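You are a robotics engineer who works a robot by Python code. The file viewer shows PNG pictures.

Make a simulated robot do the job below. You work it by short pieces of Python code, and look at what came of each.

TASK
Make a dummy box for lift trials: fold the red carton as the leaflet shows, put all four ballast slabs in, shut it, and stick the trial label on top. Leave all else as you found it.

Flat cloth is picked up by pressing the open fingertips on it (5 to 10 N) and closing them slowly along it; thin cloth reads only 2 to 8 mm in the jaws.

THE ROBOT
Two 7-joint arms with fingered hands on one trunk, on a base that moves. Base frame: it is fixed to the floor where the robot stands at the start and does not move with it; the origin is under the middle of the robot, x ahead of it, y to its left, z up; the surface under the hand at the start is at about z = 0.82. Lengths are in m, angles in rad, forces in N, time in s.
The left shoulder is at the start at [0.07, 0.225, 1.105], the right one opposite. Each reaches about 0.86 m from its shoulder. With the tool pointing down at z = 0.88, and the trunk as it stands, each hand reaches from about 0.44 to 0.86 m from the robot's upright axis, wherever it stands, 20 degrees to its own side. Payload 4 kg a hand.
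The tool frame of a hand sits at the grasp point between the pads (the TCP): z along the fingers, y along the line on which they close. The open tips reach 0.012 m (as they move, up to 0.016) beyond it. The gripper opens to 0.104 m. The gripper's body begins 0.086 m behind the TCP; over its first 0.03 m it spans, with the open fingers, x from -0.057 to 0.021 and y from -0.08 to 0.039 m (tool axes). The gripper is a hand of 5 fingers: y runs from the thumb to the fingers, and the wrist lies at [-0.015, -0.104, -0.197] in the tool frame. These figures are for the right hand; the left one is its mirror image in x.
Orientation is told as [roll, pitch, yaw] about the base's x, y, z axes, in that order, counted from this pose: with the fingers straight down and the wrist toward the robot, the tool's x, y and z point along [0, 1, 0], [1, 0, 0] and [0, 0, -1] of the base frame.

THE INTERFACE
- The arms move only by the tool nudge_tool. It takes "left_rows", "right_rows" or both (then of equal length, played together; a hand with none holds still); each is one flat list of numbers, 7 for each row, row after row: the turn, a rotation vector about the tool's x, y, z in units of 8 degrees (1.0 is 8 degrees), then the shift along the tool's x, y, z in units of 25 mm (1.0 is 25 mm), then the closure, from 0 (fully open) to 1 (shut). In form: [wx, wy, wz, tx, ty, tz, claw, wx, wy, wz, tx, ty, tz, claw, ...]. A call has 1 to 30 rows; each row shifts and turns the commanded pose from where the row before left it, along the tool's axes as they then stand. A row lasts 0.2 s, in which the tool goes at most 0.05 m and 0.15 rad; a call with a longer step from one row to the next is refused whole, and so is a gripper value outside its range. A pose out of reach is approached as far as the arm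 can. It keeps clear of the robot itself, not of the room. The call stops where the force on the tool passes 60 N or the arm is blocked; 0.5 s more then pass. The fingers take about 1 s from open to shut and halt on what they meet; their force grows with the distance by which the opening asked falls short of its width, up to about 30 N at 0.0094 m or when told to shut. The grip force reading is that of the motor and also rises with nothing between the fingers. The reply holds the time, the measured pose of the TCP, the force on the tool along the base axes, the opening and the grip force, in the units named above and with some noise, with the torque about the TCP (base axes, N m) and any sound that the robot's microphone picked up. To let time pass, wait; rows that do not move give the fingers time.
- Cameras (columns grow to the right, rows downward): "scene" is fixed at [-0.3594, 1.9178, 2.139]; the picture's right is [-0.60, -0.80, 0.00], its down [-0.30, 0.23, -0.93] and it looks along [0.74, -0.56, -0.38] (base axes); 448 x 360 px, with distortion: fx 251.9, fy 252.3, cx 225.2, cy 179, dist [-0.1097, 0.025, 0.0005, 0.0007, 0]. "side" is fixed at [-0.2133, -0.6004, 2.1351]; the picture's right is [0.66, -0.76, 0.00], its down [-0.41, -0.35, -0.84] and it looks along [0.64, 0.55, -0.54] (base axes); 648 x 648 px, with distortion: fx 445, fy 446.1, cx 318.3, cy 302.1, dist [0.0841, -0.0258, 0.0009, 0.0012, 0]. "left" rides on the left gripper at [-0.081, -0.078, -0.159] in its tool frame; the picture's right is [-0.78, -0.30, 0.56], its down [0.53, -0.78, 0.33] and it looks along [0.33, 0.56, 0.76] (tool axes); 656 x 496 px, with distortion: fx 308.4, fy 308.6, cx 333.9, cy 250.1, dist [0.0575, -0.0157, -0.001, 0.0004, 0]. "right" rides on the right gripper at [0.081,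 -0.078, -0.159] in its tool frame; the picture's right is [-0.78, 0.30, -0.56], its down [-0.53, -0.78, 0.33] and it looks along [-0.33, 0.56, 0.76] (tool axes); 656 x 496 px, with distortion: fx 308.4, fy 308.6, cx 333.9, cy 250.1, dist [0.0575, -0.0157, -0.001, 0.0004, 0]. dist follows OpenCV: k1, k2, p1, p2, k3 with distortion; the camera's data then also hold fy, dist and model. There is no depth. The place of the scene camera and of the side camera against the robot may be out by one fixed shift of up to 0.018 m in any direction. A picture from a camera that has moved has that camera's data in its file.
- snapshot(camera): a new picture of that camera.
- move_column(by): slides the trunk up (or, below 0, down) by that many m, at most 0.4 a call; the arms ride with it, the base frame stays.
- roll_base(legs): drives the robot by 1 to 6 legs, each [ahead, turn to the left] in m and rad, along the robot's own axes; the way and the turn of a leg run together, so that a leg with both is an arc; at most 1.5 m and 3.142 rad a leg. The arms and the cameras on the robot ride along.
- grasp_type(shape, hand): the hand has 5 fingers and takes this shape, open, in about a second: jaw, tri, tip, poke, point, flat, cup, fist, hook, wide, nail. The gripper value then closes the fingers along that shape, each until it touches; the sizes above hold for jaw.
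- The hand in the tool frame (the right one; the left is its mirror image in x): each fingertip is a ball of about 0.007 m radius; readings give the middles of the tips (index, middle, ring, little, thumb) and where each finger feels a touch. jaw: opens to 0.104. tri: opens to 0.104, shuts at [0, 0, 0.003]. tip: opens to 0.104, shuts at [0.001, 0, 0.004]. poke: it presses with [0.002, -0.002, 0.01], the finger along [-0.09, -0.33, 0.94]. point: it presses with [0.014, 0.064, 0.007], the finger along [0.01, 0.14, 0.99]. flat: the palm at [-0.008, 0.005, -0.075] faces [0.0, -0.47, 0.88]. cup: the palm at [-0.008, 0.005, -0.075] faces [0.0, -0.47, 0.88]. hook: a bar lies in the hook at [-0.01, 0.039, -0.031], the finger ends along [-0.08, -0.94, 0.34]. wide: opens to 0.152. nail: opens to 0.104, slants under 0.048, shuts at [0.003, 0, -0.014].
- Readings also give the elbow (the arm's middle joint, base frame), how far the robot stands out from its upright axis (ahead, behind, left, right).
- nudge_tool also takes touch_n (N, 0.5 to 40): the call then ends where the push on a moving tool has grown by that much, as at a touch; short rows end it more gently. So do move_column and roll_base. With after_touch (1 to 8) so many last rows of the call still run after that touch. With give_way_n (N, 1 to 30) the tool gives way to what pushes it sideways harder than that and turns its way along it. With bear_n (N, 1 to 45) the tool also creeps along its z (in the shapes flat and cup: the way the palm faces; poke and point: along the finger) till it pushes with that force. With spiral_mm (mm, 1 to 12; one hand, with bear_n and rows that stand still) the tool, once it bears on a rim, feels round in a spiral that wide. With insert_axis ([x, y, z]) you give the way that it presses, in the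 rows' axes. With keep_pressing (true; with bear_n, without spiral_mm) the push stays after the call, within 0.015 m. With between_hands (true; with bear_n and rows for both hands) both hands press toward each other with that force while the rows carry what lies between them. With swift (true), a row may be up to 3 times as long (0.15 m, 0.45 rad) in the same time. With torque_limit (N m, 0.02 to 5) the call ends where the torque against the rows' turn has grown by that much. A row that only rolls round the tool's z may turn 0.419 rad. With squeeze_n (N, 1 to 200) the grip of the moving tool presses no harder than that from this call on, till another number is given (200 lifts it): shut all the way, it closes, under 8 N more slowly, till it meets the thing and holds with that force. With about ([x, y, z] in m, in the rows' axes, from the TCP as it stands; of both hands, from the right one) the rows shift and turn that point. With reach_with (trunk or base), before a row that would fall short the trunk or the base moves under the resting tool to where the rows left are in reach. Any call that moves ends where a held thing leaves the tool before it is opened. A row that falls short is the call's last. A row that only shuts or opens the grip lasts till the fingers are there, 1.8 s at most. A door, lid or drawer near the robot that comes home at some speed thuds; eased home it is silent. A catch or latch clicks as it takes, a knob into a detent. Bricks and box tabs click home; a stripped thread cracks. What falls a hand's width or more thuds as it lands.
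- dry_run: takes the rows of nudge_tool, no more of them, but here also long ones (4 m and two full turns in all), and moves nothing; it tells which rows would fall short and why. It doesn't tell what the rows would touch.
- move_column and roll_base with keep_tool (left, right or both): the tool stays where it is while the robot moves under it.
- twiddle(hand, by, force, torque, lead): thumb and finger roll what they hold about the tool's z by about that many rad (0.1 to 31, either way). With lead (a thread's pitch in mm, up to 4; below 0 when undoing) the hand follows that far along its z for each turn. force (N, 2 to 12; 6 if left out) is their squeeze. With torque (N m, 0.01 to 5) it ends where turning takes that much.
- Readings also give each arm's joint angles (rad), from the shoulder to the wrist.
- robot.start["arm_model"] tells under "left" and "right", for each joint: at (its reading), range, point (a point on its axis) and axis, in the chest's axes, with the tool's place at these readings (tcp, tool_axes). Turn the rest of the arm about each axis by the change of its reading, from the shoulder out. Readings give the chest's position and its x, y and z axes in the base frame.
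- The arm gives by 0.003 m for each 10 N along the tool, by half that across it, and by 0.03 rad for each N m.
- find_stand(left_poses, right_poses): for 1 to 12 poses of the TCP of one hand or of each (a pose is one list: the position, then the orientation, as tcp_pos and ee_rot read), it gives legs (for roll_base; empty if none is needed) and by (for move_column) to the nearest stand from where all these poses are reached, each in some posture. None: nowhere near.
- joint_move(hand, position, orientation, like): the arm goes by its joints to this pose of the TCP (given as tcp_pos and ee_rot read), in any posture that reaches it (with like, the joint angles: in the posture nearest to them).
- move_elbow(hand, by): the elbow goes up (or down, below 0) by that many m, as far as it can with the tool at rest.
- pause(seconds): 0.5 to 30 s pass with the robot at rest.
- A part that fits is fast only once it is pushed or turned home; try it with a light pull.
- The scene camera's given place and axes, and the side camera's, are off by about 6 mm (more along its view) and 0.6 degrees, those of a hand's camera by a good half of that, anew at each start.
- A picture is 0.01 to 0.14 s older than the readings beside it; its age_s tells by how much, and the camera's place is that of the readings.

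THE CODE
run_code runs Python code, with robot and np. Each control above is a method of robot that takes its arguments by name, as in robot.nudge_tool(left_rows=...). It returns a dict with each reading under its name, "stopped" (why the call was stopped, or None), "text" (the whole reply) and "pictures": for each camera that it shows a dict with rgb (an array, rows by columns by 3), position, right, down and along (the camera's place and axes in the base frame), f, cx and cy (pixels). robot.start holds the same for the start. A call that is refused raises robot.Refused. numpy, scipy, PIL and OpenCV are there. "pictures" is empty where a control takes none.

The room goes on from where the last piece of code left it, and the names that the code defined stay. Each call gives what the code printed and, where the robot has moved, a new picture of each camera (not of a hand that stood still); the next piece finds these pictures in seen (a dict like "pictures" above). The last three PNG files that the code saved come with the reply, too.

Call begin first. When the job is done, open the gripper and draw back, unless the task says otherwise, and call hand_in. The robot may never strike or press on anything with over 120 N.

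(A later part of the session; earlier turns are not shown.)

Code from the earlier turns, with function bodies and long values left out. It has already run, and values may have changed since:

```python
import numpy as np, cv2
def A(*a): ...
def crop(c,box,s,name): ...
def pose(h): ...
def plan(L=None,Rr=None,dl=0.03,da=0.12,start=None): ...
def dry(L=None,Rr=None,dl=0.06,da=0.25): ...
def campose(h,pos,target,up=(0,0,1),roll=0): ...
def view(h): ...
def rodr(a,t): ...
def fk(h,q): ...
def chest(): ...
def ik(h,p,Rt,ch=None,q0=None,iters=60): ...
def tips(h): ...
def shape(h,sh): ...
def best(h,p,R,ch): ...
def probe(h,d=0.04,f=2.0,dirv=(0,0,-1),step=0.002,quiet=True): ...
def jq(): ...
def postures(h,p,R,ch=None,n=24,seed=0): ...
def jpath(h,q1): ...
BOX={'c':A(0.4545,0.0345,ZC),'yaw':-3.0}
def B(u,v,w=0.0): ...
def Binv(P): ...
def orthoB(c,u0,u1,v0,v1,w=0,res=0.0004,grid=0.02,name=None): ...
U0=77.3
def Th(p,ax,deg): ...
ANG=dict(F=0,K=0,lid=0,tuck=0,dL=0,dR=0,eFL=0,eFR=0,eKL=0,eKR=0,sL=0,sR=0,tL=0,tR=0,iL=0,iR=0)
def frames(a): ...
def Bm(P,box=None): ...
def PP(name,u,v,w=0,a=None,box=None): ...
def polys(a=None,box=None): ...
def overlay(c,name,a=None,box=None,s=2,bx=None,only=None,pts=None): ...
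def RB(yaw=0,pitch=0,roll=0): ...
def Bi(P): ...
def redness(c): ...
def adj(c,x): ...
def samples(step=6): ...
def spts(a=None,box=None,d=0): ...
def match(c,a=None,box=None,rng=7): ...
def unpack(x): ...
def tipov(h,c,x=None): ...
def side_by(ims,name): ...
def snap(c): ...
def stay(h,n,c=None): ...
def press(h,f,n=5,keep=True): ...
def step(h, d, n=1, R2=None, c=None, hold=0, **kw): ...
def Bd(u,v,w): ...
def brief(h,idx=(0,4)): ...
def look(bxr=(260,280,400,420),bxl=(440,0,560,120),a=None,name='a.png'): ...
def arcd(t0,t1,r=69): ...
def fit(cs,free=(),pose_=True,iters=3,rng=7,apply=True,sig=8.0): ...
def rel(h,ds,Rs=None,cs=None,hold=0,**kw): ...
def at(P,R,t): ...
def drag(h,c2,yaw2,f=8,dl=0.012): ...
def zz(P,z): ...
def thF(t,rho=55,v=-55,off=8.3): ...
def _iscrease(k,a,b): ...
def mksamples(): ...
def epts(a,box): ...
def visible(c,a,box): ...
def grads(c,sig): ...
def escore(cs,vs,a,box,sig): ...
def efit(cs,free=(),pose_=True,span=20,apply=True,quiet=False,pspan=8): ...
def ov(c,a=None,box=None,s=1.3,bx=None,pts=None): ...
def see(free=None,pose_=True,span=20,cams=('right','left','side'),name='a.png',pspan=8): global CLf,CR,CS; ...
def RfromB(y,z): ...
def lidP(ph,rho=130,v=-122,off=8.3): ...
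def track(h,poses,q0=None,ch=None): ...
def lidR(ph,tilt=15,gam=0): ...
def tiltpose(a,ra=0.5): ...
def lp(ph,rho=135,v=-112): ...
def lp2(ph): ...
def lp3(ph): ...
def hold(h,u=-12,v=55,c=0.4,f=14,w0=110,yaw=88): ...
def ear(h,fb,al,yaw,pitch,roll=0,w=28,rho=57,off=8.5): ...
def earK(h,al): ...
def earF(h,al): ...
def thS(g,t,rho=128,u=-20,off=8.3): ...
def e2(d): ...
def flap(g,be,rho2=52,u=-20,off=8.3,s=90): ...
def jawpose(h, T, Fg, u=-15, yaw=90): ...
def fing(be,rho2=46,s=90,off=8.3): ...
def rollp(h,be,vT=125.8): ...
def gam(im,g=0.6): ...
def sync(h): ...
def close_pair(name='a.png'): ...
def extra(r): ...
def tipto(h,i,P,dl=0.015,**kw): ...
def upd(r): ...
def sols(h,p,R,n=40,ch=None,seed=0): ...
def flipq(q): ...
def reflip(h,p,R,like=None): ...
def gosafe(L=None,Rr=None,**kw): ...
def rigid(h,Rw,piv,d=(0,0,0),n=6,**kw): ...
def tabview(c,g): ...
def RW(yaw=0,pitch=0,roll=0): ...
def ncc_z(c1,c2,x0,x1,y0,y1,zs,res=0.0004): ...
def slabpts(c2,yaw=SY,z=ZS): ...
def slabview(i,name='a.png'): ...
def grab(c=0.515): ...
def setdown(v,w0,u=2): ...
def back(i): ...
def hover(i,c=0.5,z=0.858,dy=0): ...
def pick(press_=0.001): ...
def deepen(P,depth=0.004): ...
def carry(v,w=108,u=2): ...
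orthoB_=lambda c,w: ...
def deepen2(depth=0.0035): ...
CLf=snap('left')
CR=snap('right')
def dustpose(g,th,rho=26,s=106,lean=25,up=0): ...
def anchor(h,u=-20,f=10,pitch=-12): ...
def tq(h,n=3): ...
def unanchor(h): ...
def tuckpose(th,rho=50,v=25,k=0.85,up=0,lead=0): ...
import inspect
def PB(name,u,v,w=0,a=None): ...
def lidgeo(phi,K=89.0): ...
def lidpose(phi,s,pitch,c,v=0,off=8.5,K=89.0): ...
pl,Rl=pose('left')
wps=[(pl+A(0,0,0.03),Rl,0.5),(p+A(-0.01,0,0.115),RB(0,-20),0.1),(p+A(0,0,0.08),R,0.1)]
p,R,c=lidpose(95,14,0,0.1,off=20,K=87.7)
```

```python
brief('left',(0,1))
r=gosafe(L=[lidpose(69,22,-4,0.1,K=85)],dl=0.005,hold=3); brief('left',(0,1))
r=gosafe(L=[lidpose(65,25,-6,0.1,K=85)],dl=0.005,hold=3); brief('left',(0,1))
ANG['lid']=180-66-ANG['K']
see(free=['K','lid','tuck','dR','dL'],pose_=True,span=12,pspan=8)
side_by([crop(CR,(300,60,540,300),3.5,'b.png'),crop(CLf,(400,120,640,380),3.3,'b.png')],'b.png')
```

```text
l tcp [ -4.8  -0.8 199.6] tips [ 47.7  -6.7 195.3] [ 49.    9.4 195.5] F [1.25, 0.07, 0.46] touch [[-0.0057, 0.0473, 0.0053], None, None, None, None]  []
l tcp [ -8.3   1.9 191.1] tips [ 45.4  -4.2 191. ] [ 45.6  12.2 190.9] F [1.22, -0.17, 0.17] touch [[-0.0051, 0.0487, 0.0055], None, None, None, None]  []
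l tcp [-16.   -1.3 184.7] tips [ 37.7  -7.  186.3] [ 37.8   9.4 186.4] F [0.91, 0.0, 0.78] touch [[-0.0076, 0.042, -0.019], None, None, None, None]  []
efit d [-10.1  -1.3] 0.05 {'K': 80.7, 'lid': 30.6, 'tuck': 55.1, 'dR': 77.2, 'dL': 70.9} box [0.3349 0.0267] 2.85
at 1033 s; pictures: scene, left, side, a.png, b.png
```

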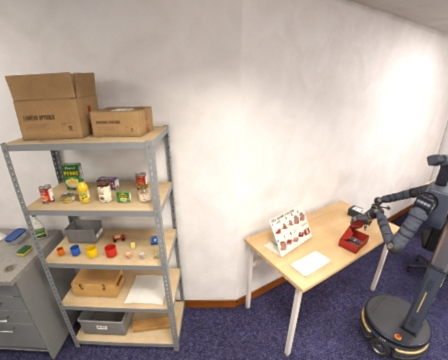

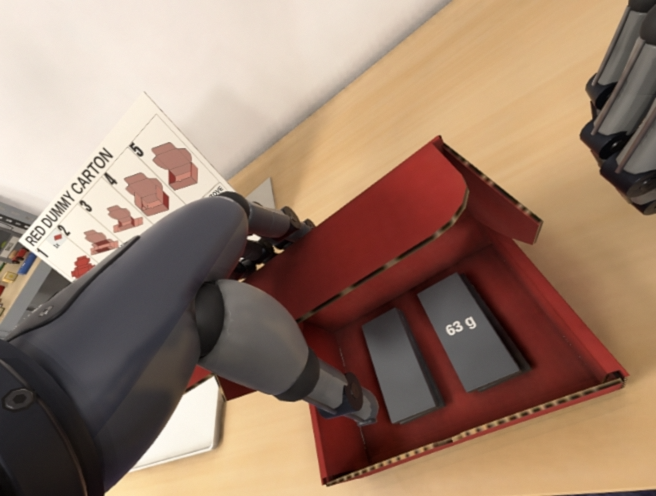

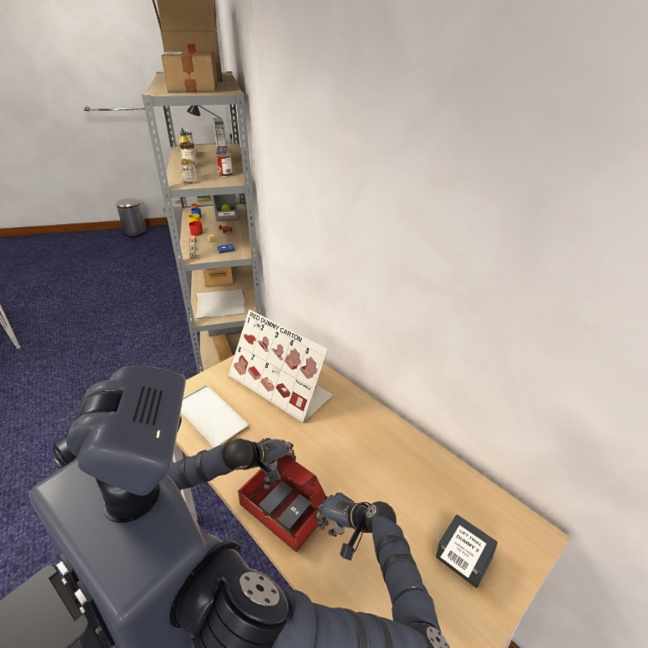

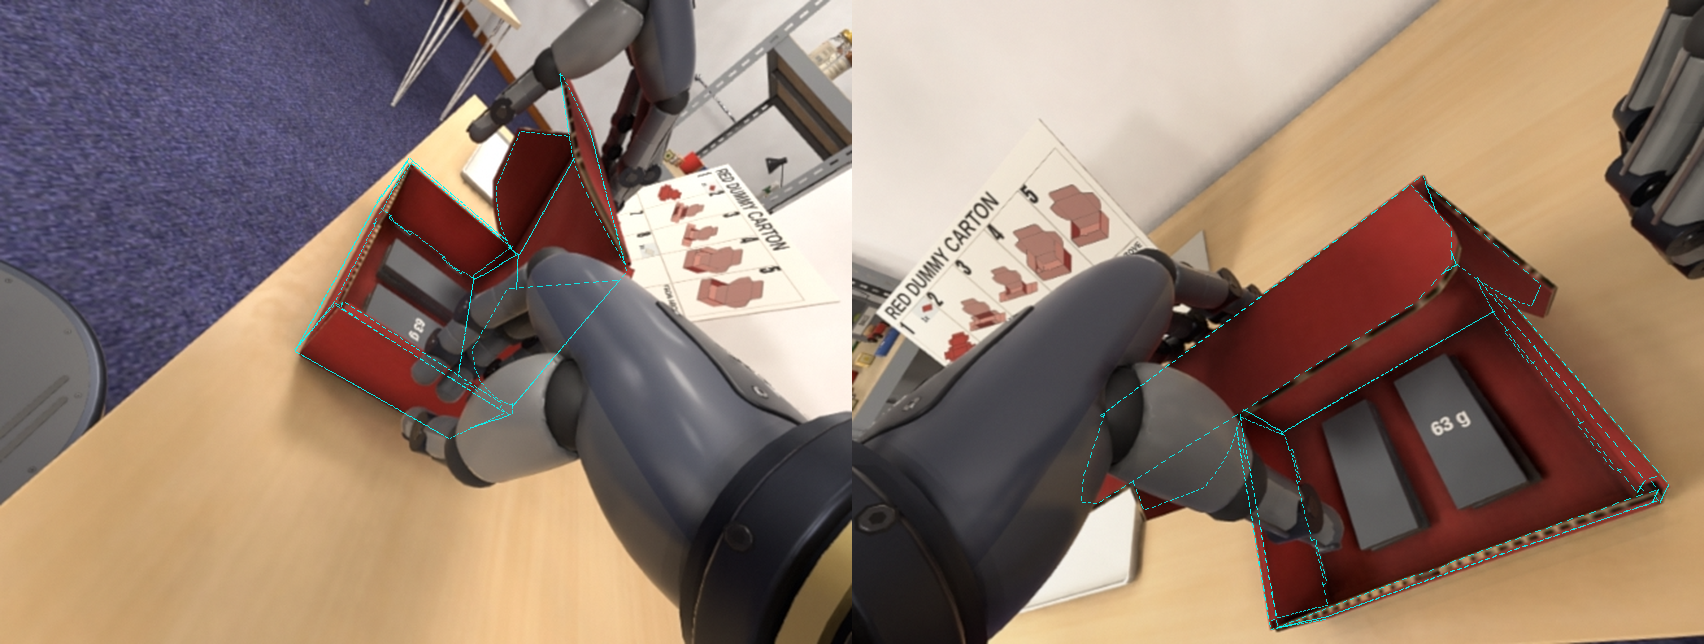

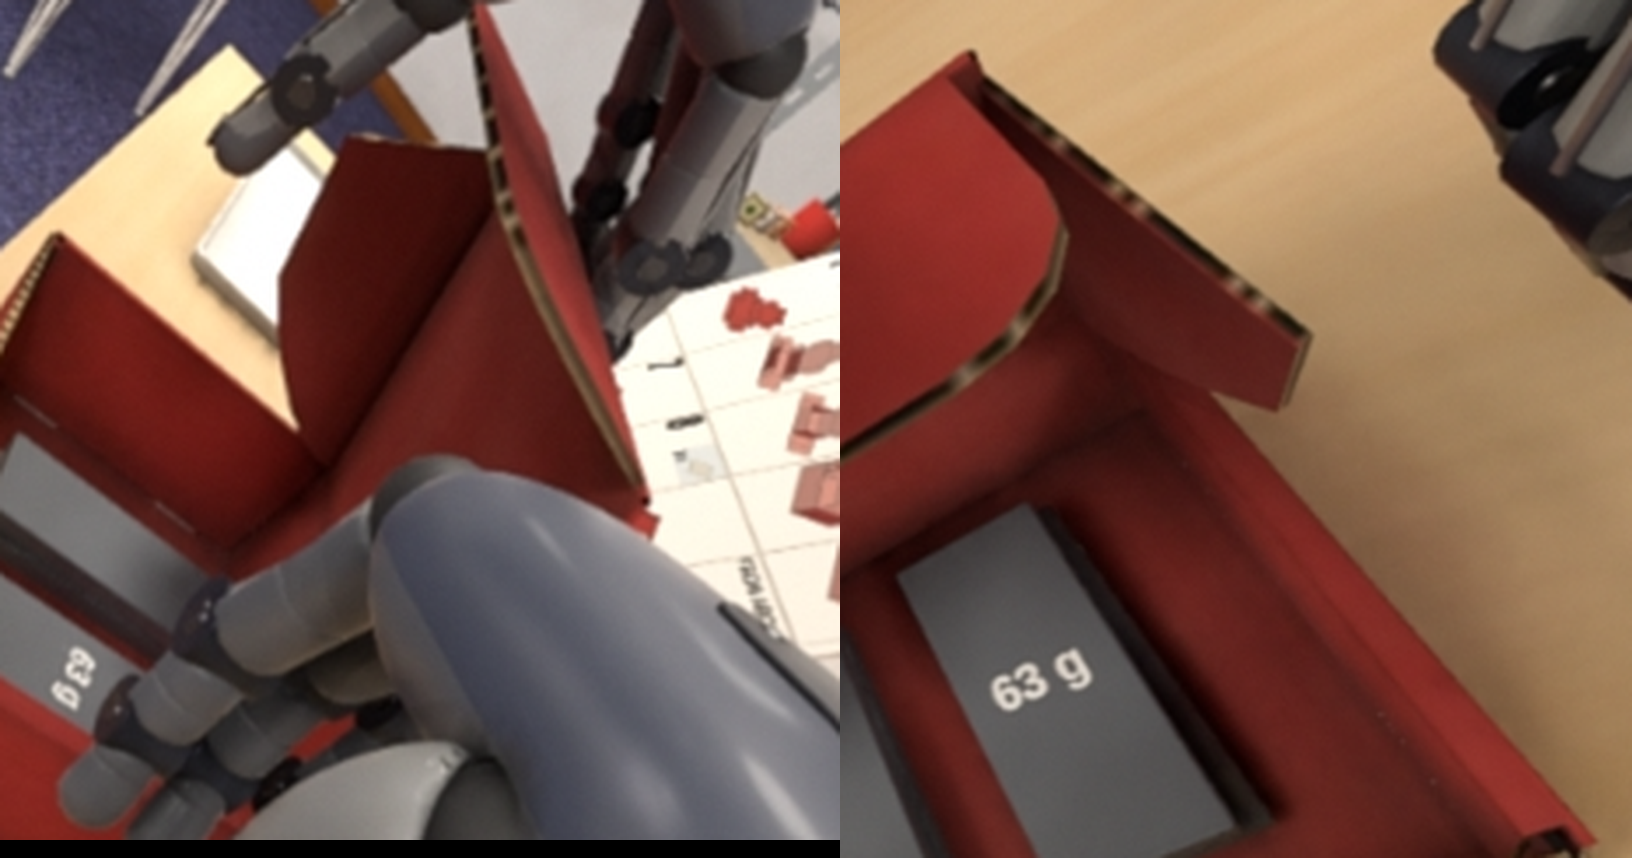

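```python
wps=[lidpose(phi,s,pt,0.1,K=86) for phi,s,pt in ((72,20,-4),(80,16,0),(90,14,0),(99,14,0))]
r=gosafe(L=wps,dl=0.006,hold=3); brief('left',(0,1))
p,R=pose('left'); r=gosafe(L=[(p+Bd(8,0,0),R,0.1),(p+Bd(8,0,85),R,0.1)],dl=0.02); brief('left')
ANG.update(K=87.7,lid=-2,dL=78,dR=78,tuck=59)
see(free=['K','lid','tuck','dR','dL'],pose_=True,span=12,pspan=10)
see(free=['K','lid','tuck','dR','dL','F'],pose_=True,span=6,pspan=4)
```

```text
l tcp [ 57.7   0.9 206.2] tips [110.4  -5.1 202.3] [112.2  11.6 203.8] F [-0.83, -0.52, 0.81] touch None  []
l tcp [ 66.1   1.7 290.9] tips [118.8  -4.3 287. ] [ 12.2   1.2 287.4] F [-0.5, 0.0, 0.0] touch None  []
efit d [2.8 0.9] -0.83 {'K': 93.0, 'lid': -2.0, 'tuck': 58.1, 'dR': 77.8, 'dL': 83.1} box [0.3376 0.0277] 2.02
efit d [ 0.4 -0.1] 0.09 {'K': 93.2, 'lid': -2.0, 'tuck': 57.9, 'dR': 77.9, 'dL': 83.2, 'F': 87.7} box [0.338  0.0277] 2.12
at 1038 s; pictures: scene, left, side, a.png
```

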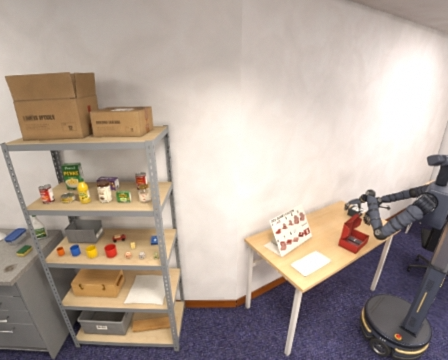

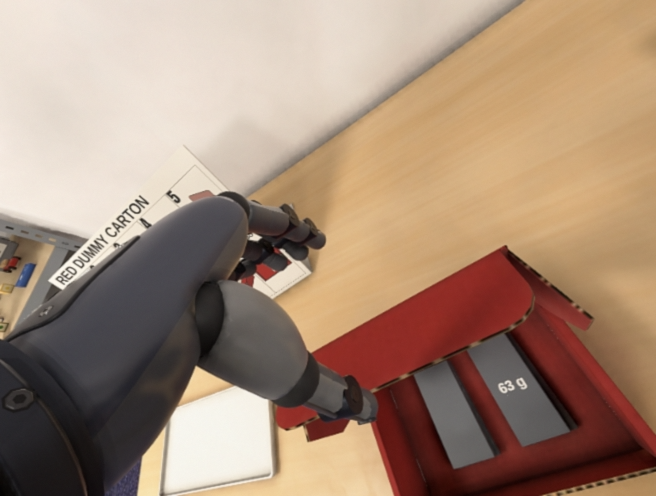

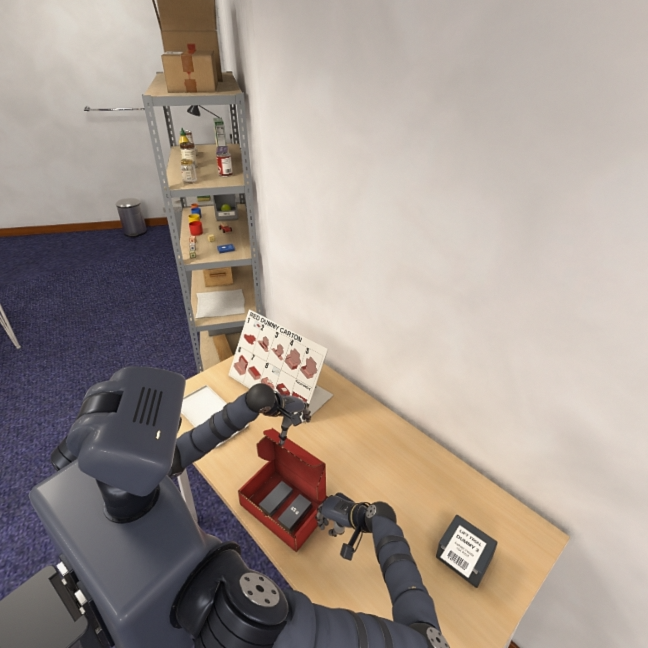

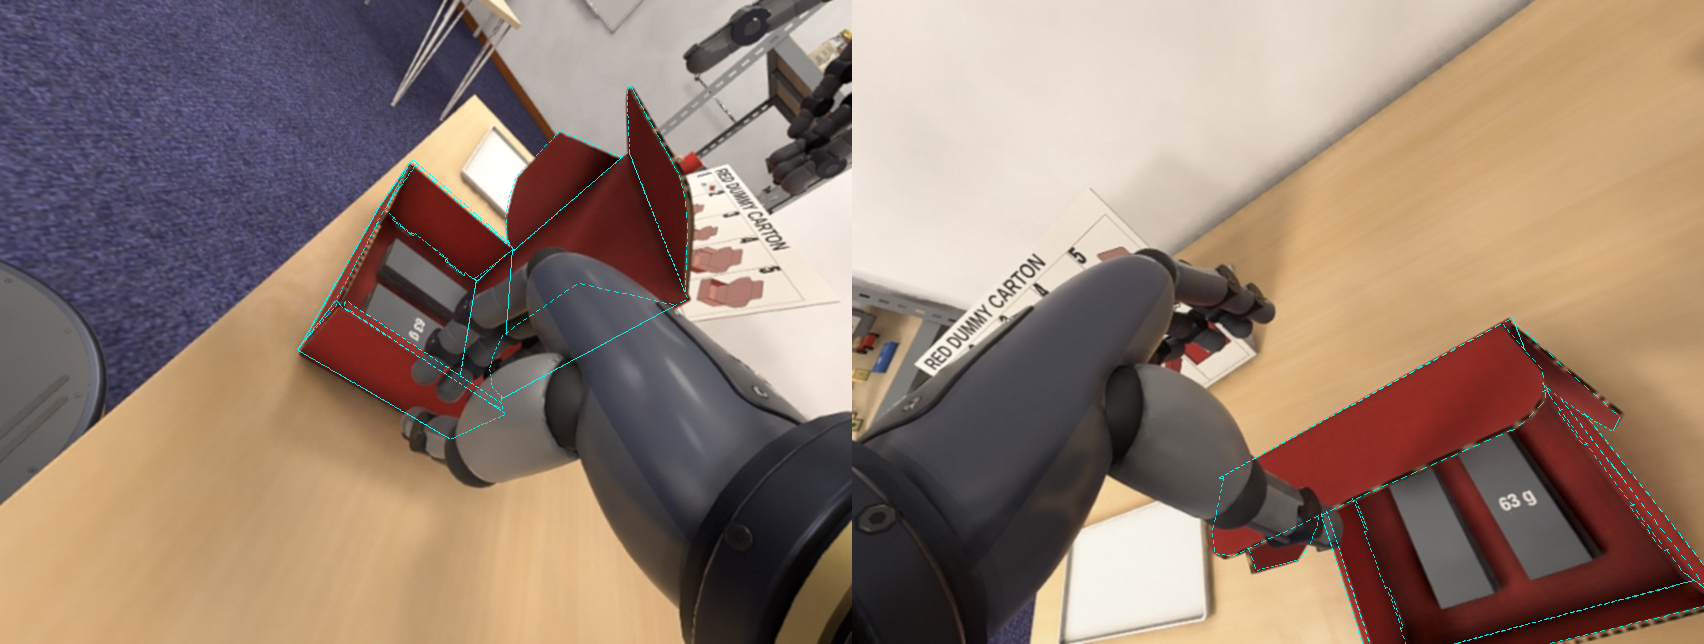

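```python
def tuckgeo(phi,th,rho,K,off=8.5):
    hinge,d,n=lidgeo(phi,K); cr=hinge+d*150.5; _,dt,nt=lidgeo(phi-th,K)
    return cr+dt*rho+nt*off
def thumbpose(phi,th,rho,pitch,c,v=0,off=9.5,K=92.0):
    P=tuckgeo(phi,th,rho,K,off); R=RB(0,pitch); t=A(0,-(0.008+0.052*(1-c)),0.003)
    return at(Bm((P[0],v,P[1])),R,t),R,c
p,R,c=thumbpose(89,58,24,0,0.5,off=25,K=93)
r=gosafe(L=[(p+A(0,0,0.03),R,c),(p,R,c)],dl=0.015); brief('left')
for phi in (86,80,74,68):
    r=gosafe(L=[thumbpose(phi,58+0.22*(89-phi),24,0,0.5)],dl=0.005,hold=3); print(phi,end=' '); brief('left',(4,))
ANG.update(K=92,lid=20,tuck=63)
see(free=['K','lid','tuck','dR','dL'],pose_=True,span=12,pspan=6)
side_by([crop(CR,(300,60,540,300),3.5,'b.png'),crop(CLf,(400,120,640,380),3.3,'b.png')],'b.png')
```

```text
l tcp [ 97.3   0.5 254.9] tips [130.6  -5.8 251.5] [ 63.2   0.1 251.9] F [0.4, -0.2, -0.8] touch None  []
86 l tcp [ 80.7  -1.  242.1] tips [ 46.6  -1.5 239. ] F [-0.01, 0.07, 0.51] touch None  []
80 l tcp [ 65.2   0.6 237.9] tips [ 31.1   0.2 234.5] F [-0.14, -0.31, 1.4] touch [None, None, None, None, [-0.0042, -0.0384, 0.0114]]  []
74 l tcp [ 45.5  -0.9 231.3] tips [ 11.4  -1.7 228.1] F [0.52, 0.17, 0.82] touch [None, None, None, None, [-0.0027, -0.0377, 0.0122]]  []
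68 l tcp [ 30.6  -0.2 223.5] tips [ -3.2  -1.4 221.1] F [1.23, -0.04, 2.03] touch [None, None, None, None, [-0.0036, -0.0378, 0.0113]]  []
efit d [3.4 0.1] 0.52 {'K': 92.0, 'lid': 20.0, 'tuck': 63.2, 'dR': 78.5, 'dL': 75.8} box [0.3414 0.0279] 2.64
at 1046 s; pictures: scene, left, side, a.png, b.png
```

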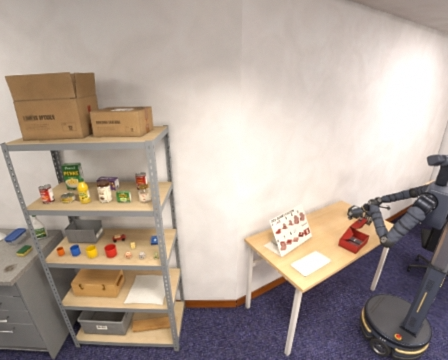

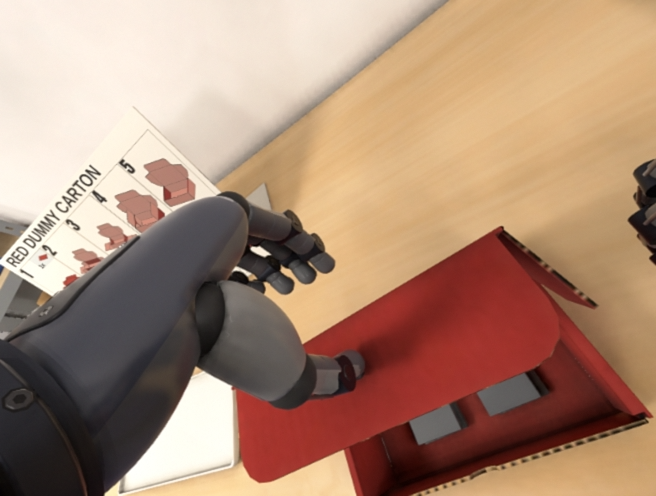

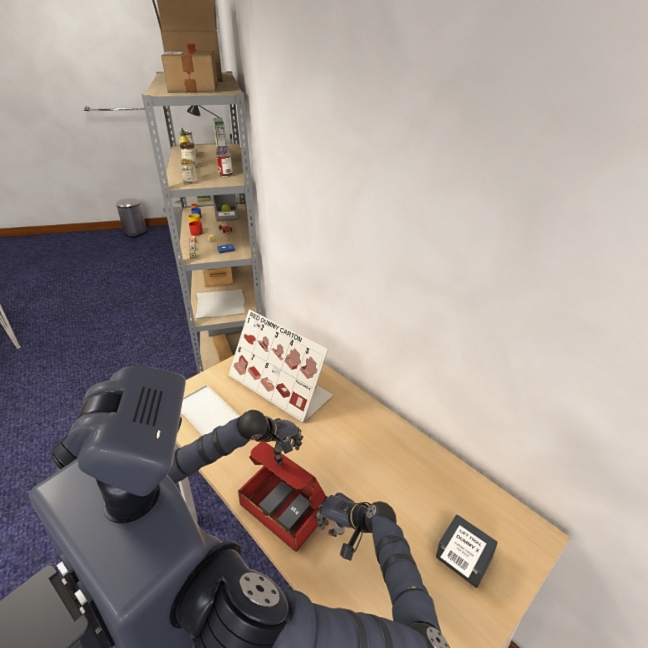

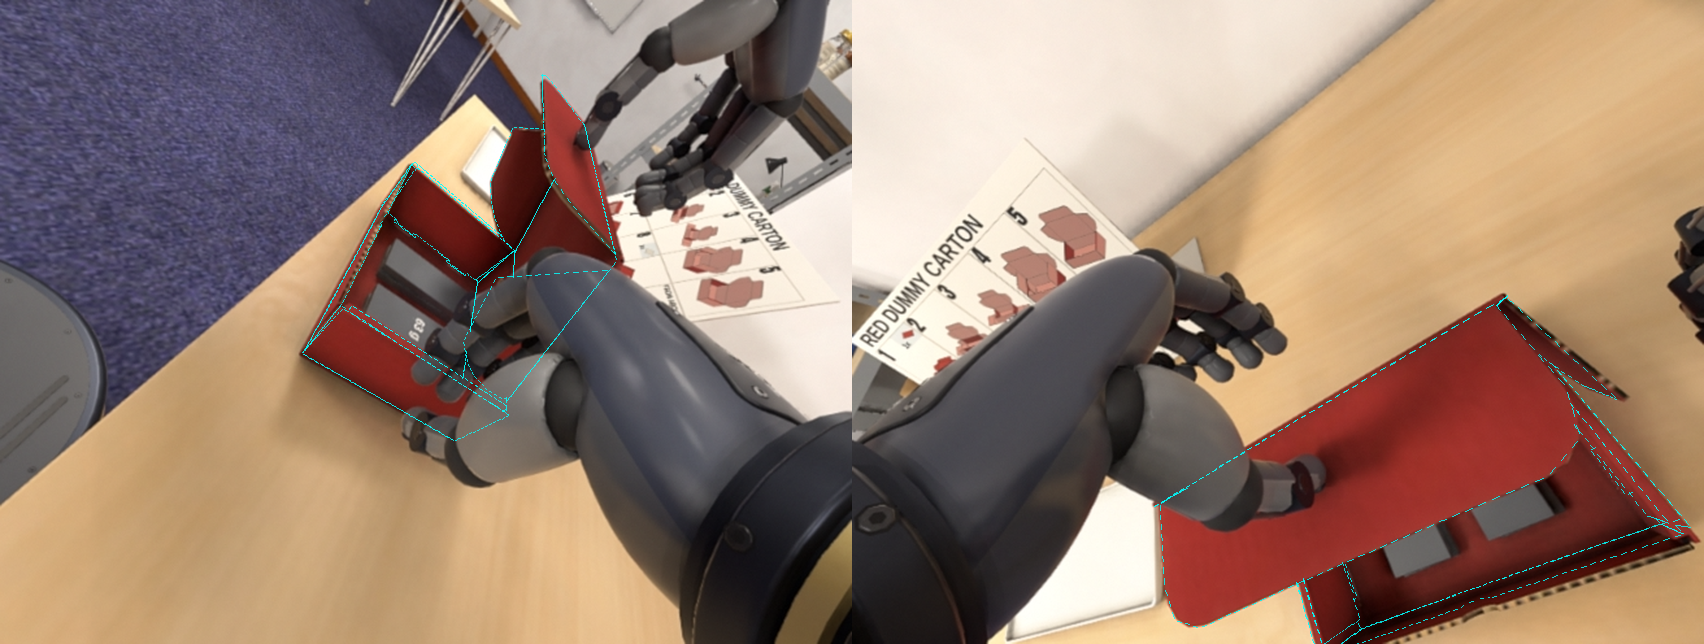

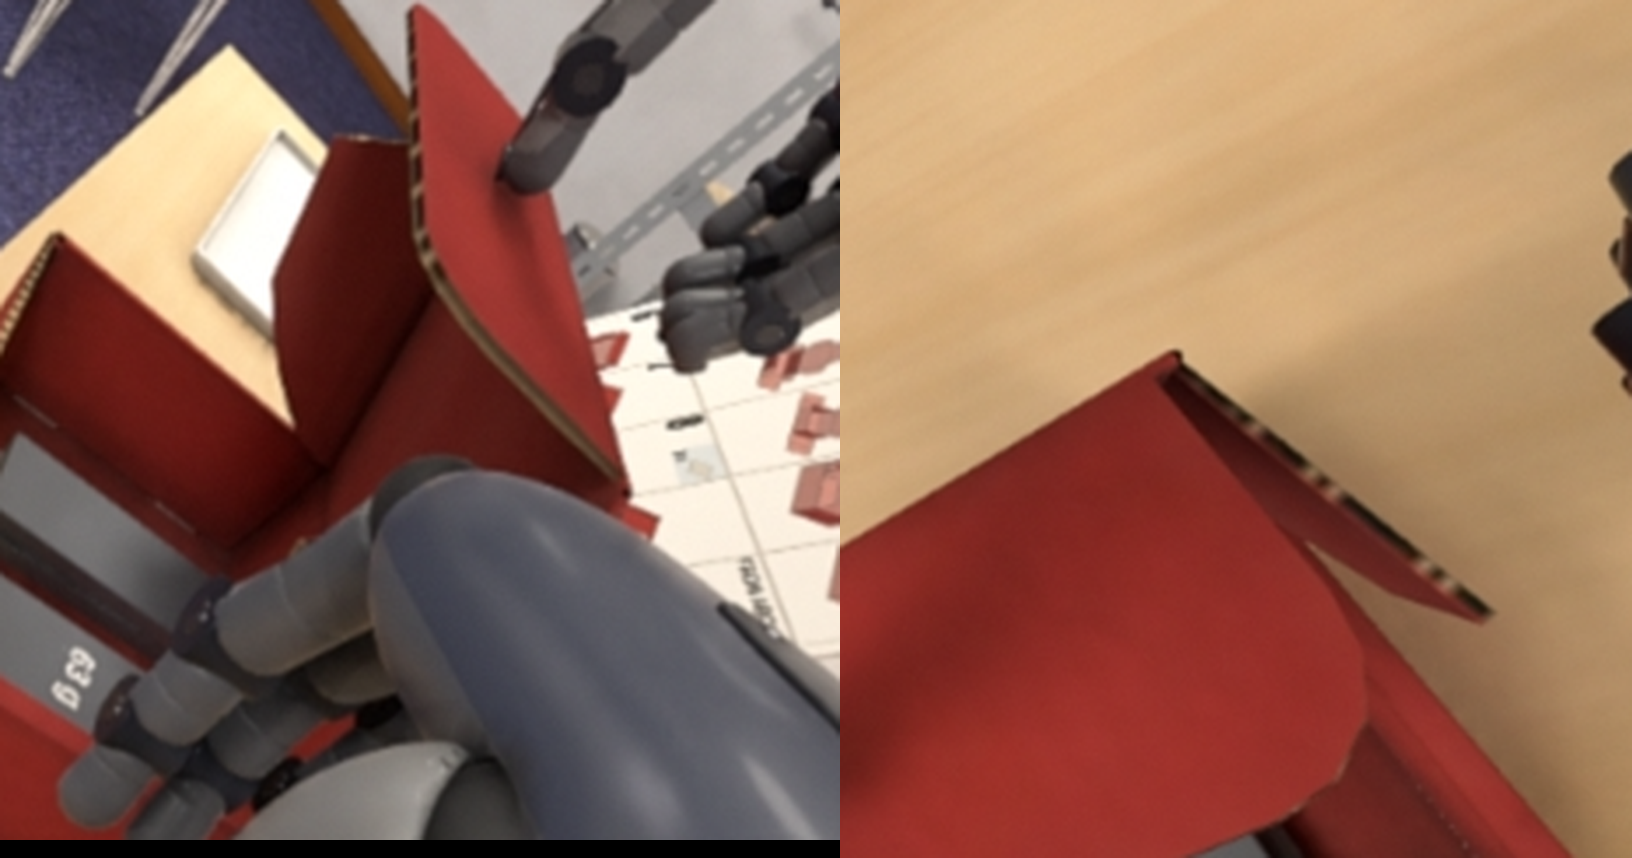

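```python
BOX['c'][:2]=(0.338,0.0277); BOX['yaw']=2.2
for phi in (64,60,56):
    r=gosafe(L=[thumbpose(phi,58+0.22*(89-phi),24,0,0.5)],dl=0.004,hold=3); print(phi,end=' '); brief('left',(4,))
ANG.update(K=92,lid=31,tuck=66)
see(free=['K','lid','tuck','dR','dL'],pose_=False,span=12,pspan=6)
side_by([crop(CR,(300,60,540,300),3.5,'b.png'),crop(CLf,(420,180,656,440),3.3,'b.png')],'b.png')
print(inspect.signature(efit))
```

```text
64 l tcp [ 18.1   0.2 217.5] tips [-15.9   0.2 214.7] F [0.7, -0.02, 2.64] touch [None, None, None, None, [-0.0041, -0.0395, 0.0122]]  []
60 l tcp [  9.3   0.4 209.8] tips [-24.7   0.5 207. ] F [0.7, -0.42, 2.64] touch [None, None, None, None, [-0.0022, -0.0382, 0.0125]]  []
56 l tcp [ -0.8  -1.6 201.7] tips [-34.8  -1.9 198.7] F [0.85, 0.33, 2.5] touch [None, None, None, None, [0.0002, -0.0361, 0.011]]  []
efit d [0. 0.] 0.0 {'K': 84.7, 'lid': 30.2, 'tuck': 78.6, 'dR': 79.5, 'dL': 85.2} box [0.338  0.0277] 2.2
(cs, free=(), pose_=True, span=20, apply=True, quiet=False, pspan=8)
at 1051 s; pictures: scene, left, side, a.png, b.png
```

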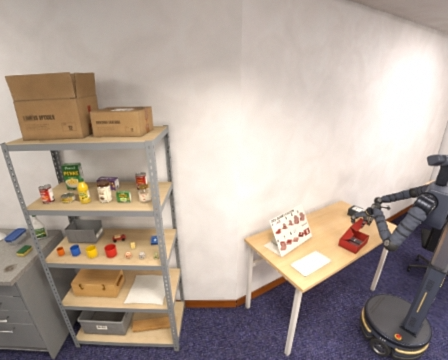

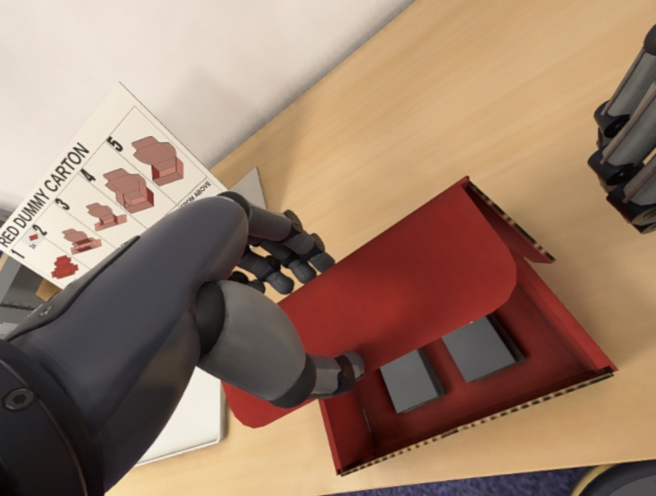

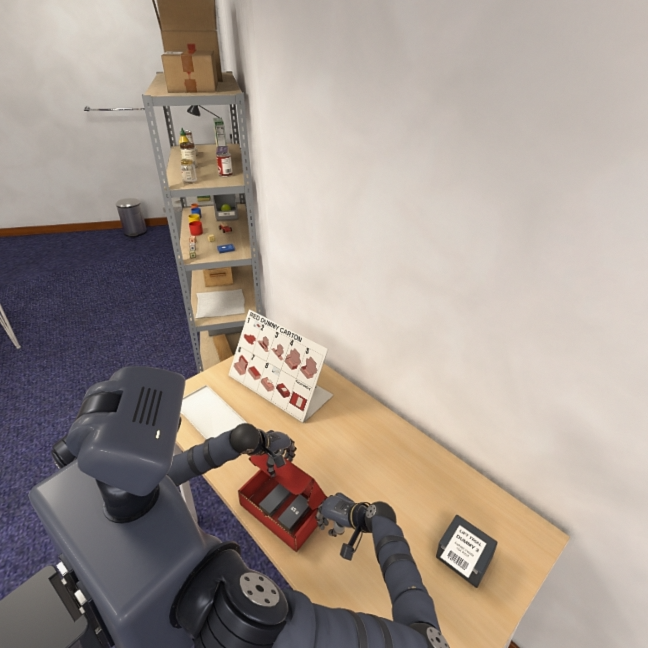

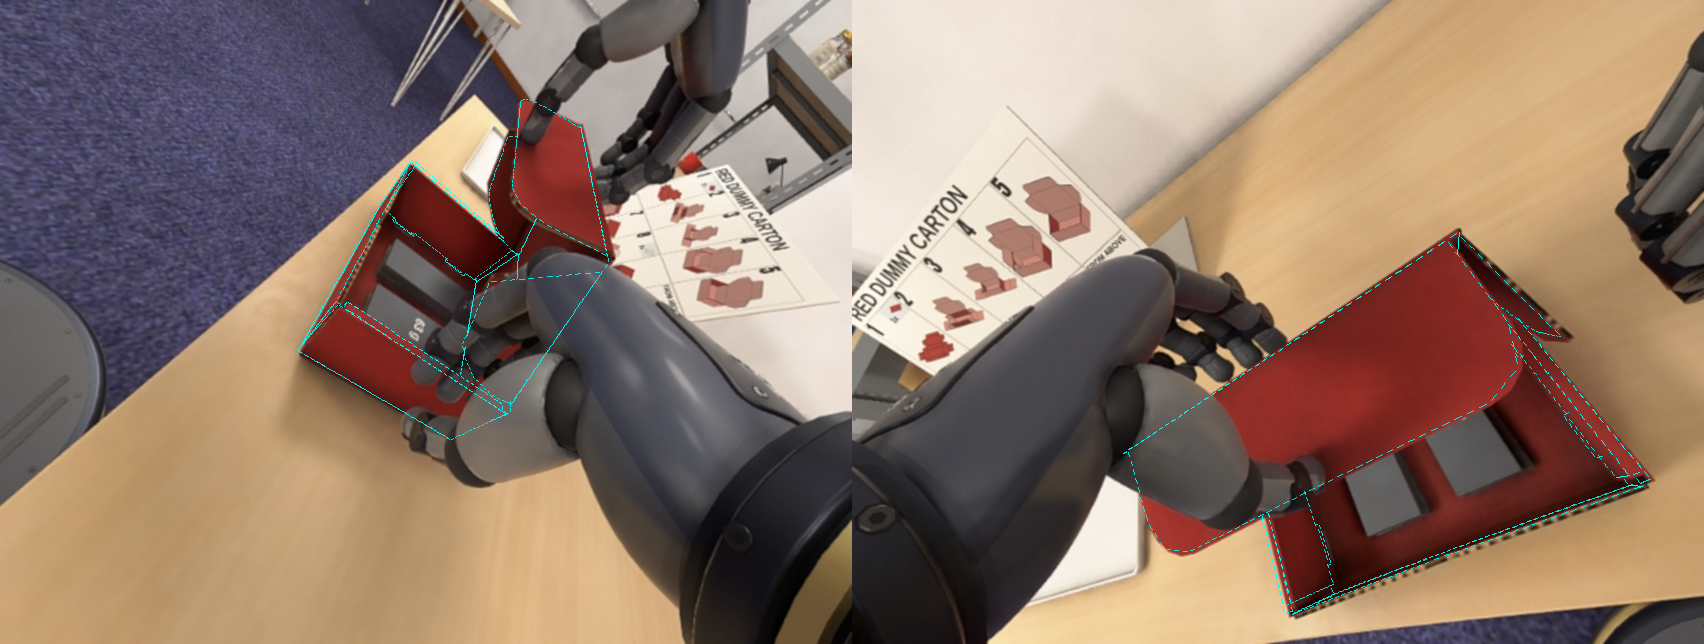

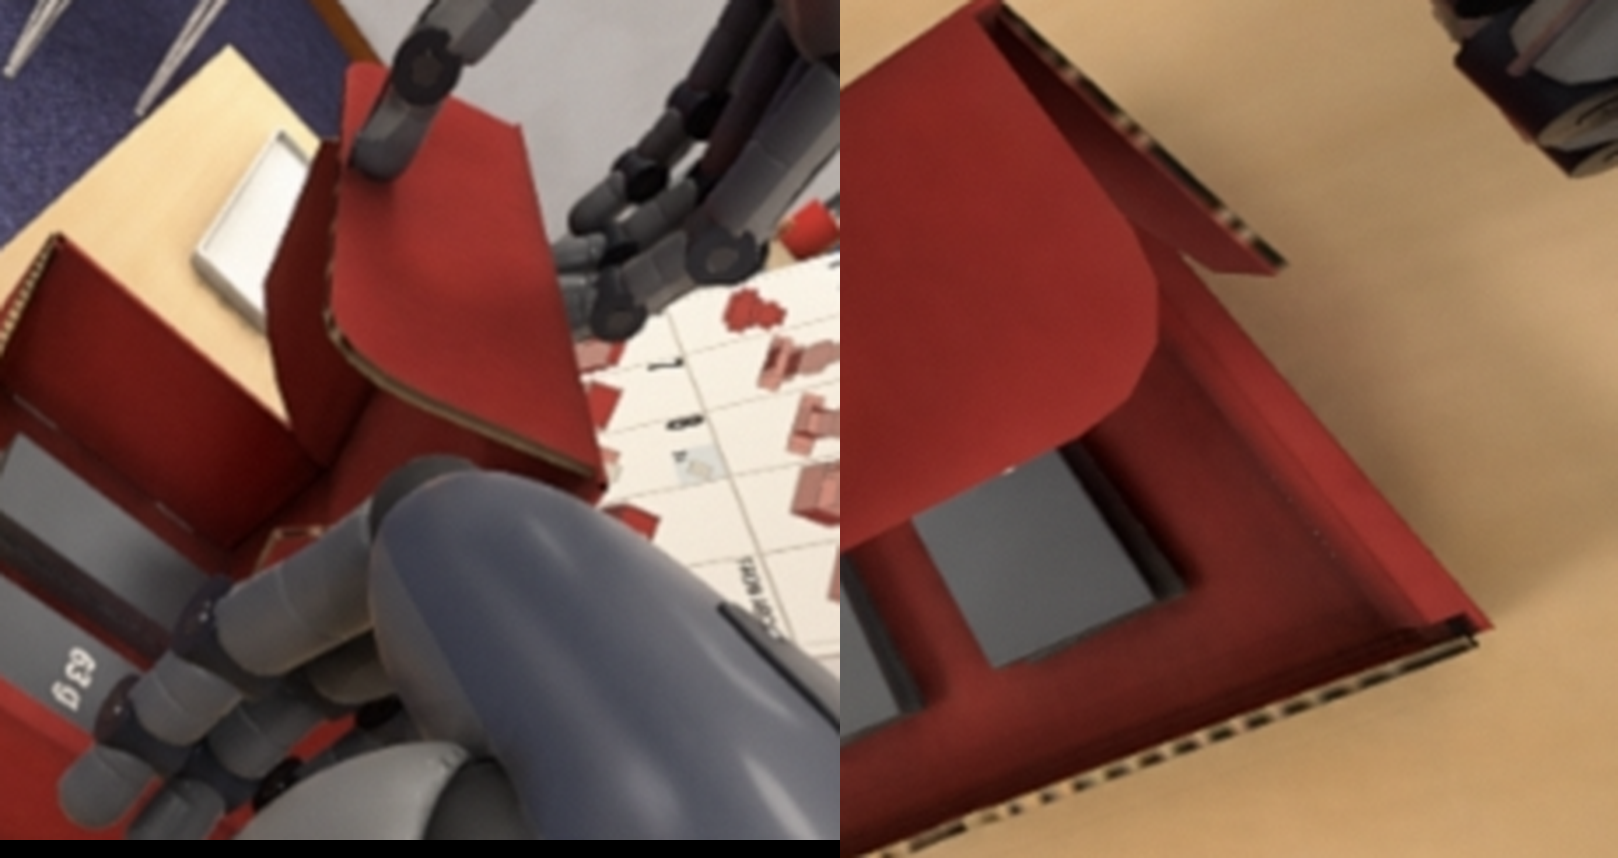

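```python
wps=[thumbpose(phi,58+0.22*(89-phi),24,0,0.5) for phi in (60,64,68,74,80,86)]+[thumbpose(89,58,24,0,0.5,off=25,K=92)]
r=gosafe(L=wps,dl=0.007,hold=2); brief('left',(4,))
print(np.round(RB(0,0,50),2))
ANG.update(K=90,lid=-2,tuck=58,dR=78,dL=83)
see(free=['K','lid','tuck','dR','dL'],pose_=True,span=12,pspan=5)
```

```text
l tcp [ 99.    0.5 256.1] tips [ 64.4   0.4 252.1] F [-0.05, 0.25, 0.08] touch None  []
[[-0.02  1.   -0.03]
 [ 0.64  0.04  0.77]
 [ 0.77  0.   -0.64]]
efit d [ 5.4 -0.4] 0.64 {'K': 99.3, 'lid': -0.7, 'tuck': 67.0, 'dR': 82.3, 'dL': 93.1} box [0.3434 0.0275] 2.84
at 1055 s; pictures: scene, left, side, a.png
```

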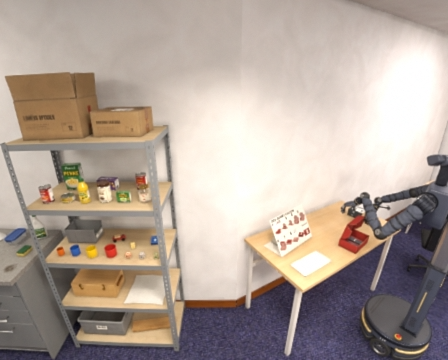

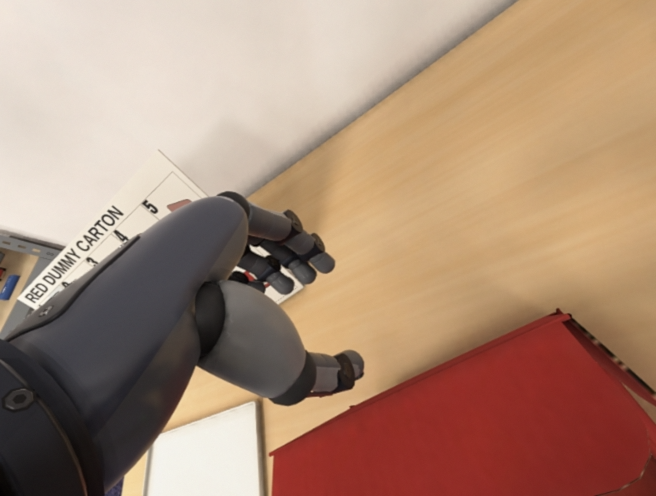

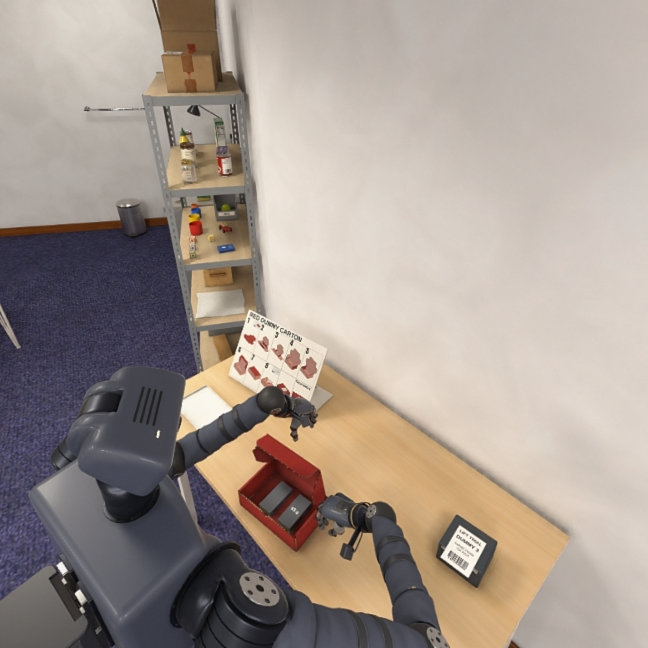

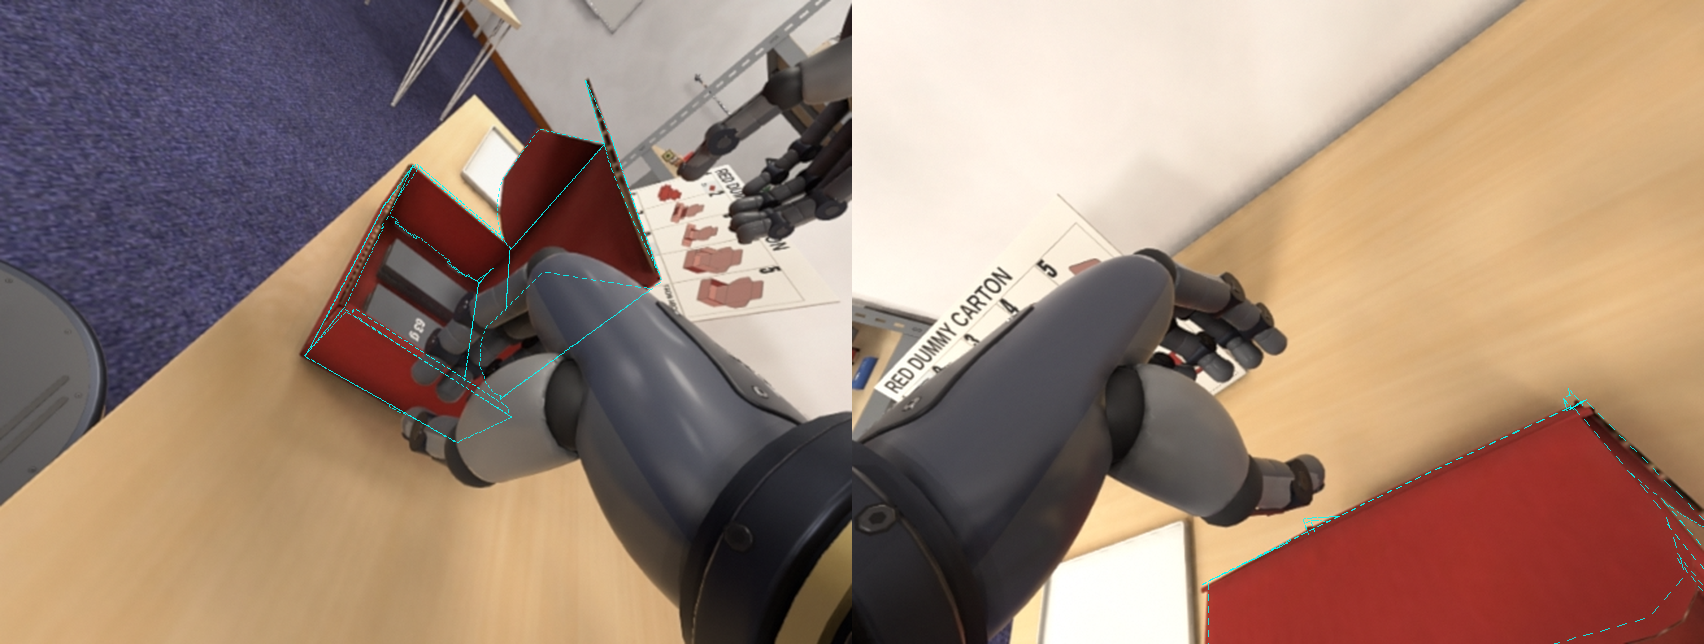

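```python
BOX['c'][:2]=(0.338,0.0277); BOX['yaw']=2.2
ANG.update(K=93,lid=3,tuck=64,dR=80,dL=83)
efit([CR],free=['K','lid','tuck','dL'],pose_=False,span=10)
ov(CR,s=2.2,bx=(200,40,560,360)).save('a.png')
side_by([crop(CR,(300,60,540,300),3.5,'b.png'),crop(CS,(220,410,360,560),5.6,'b.png')],'b.png')
```

```text
efit d [0. 0.] 0.0 {'K': 95.9, 'lid': 4.4, 'tuck': 63.1, 'dL': 102.2} box [0.338  0.0277] 2.2
at 1055 s; pictures: a.png, b.png
```

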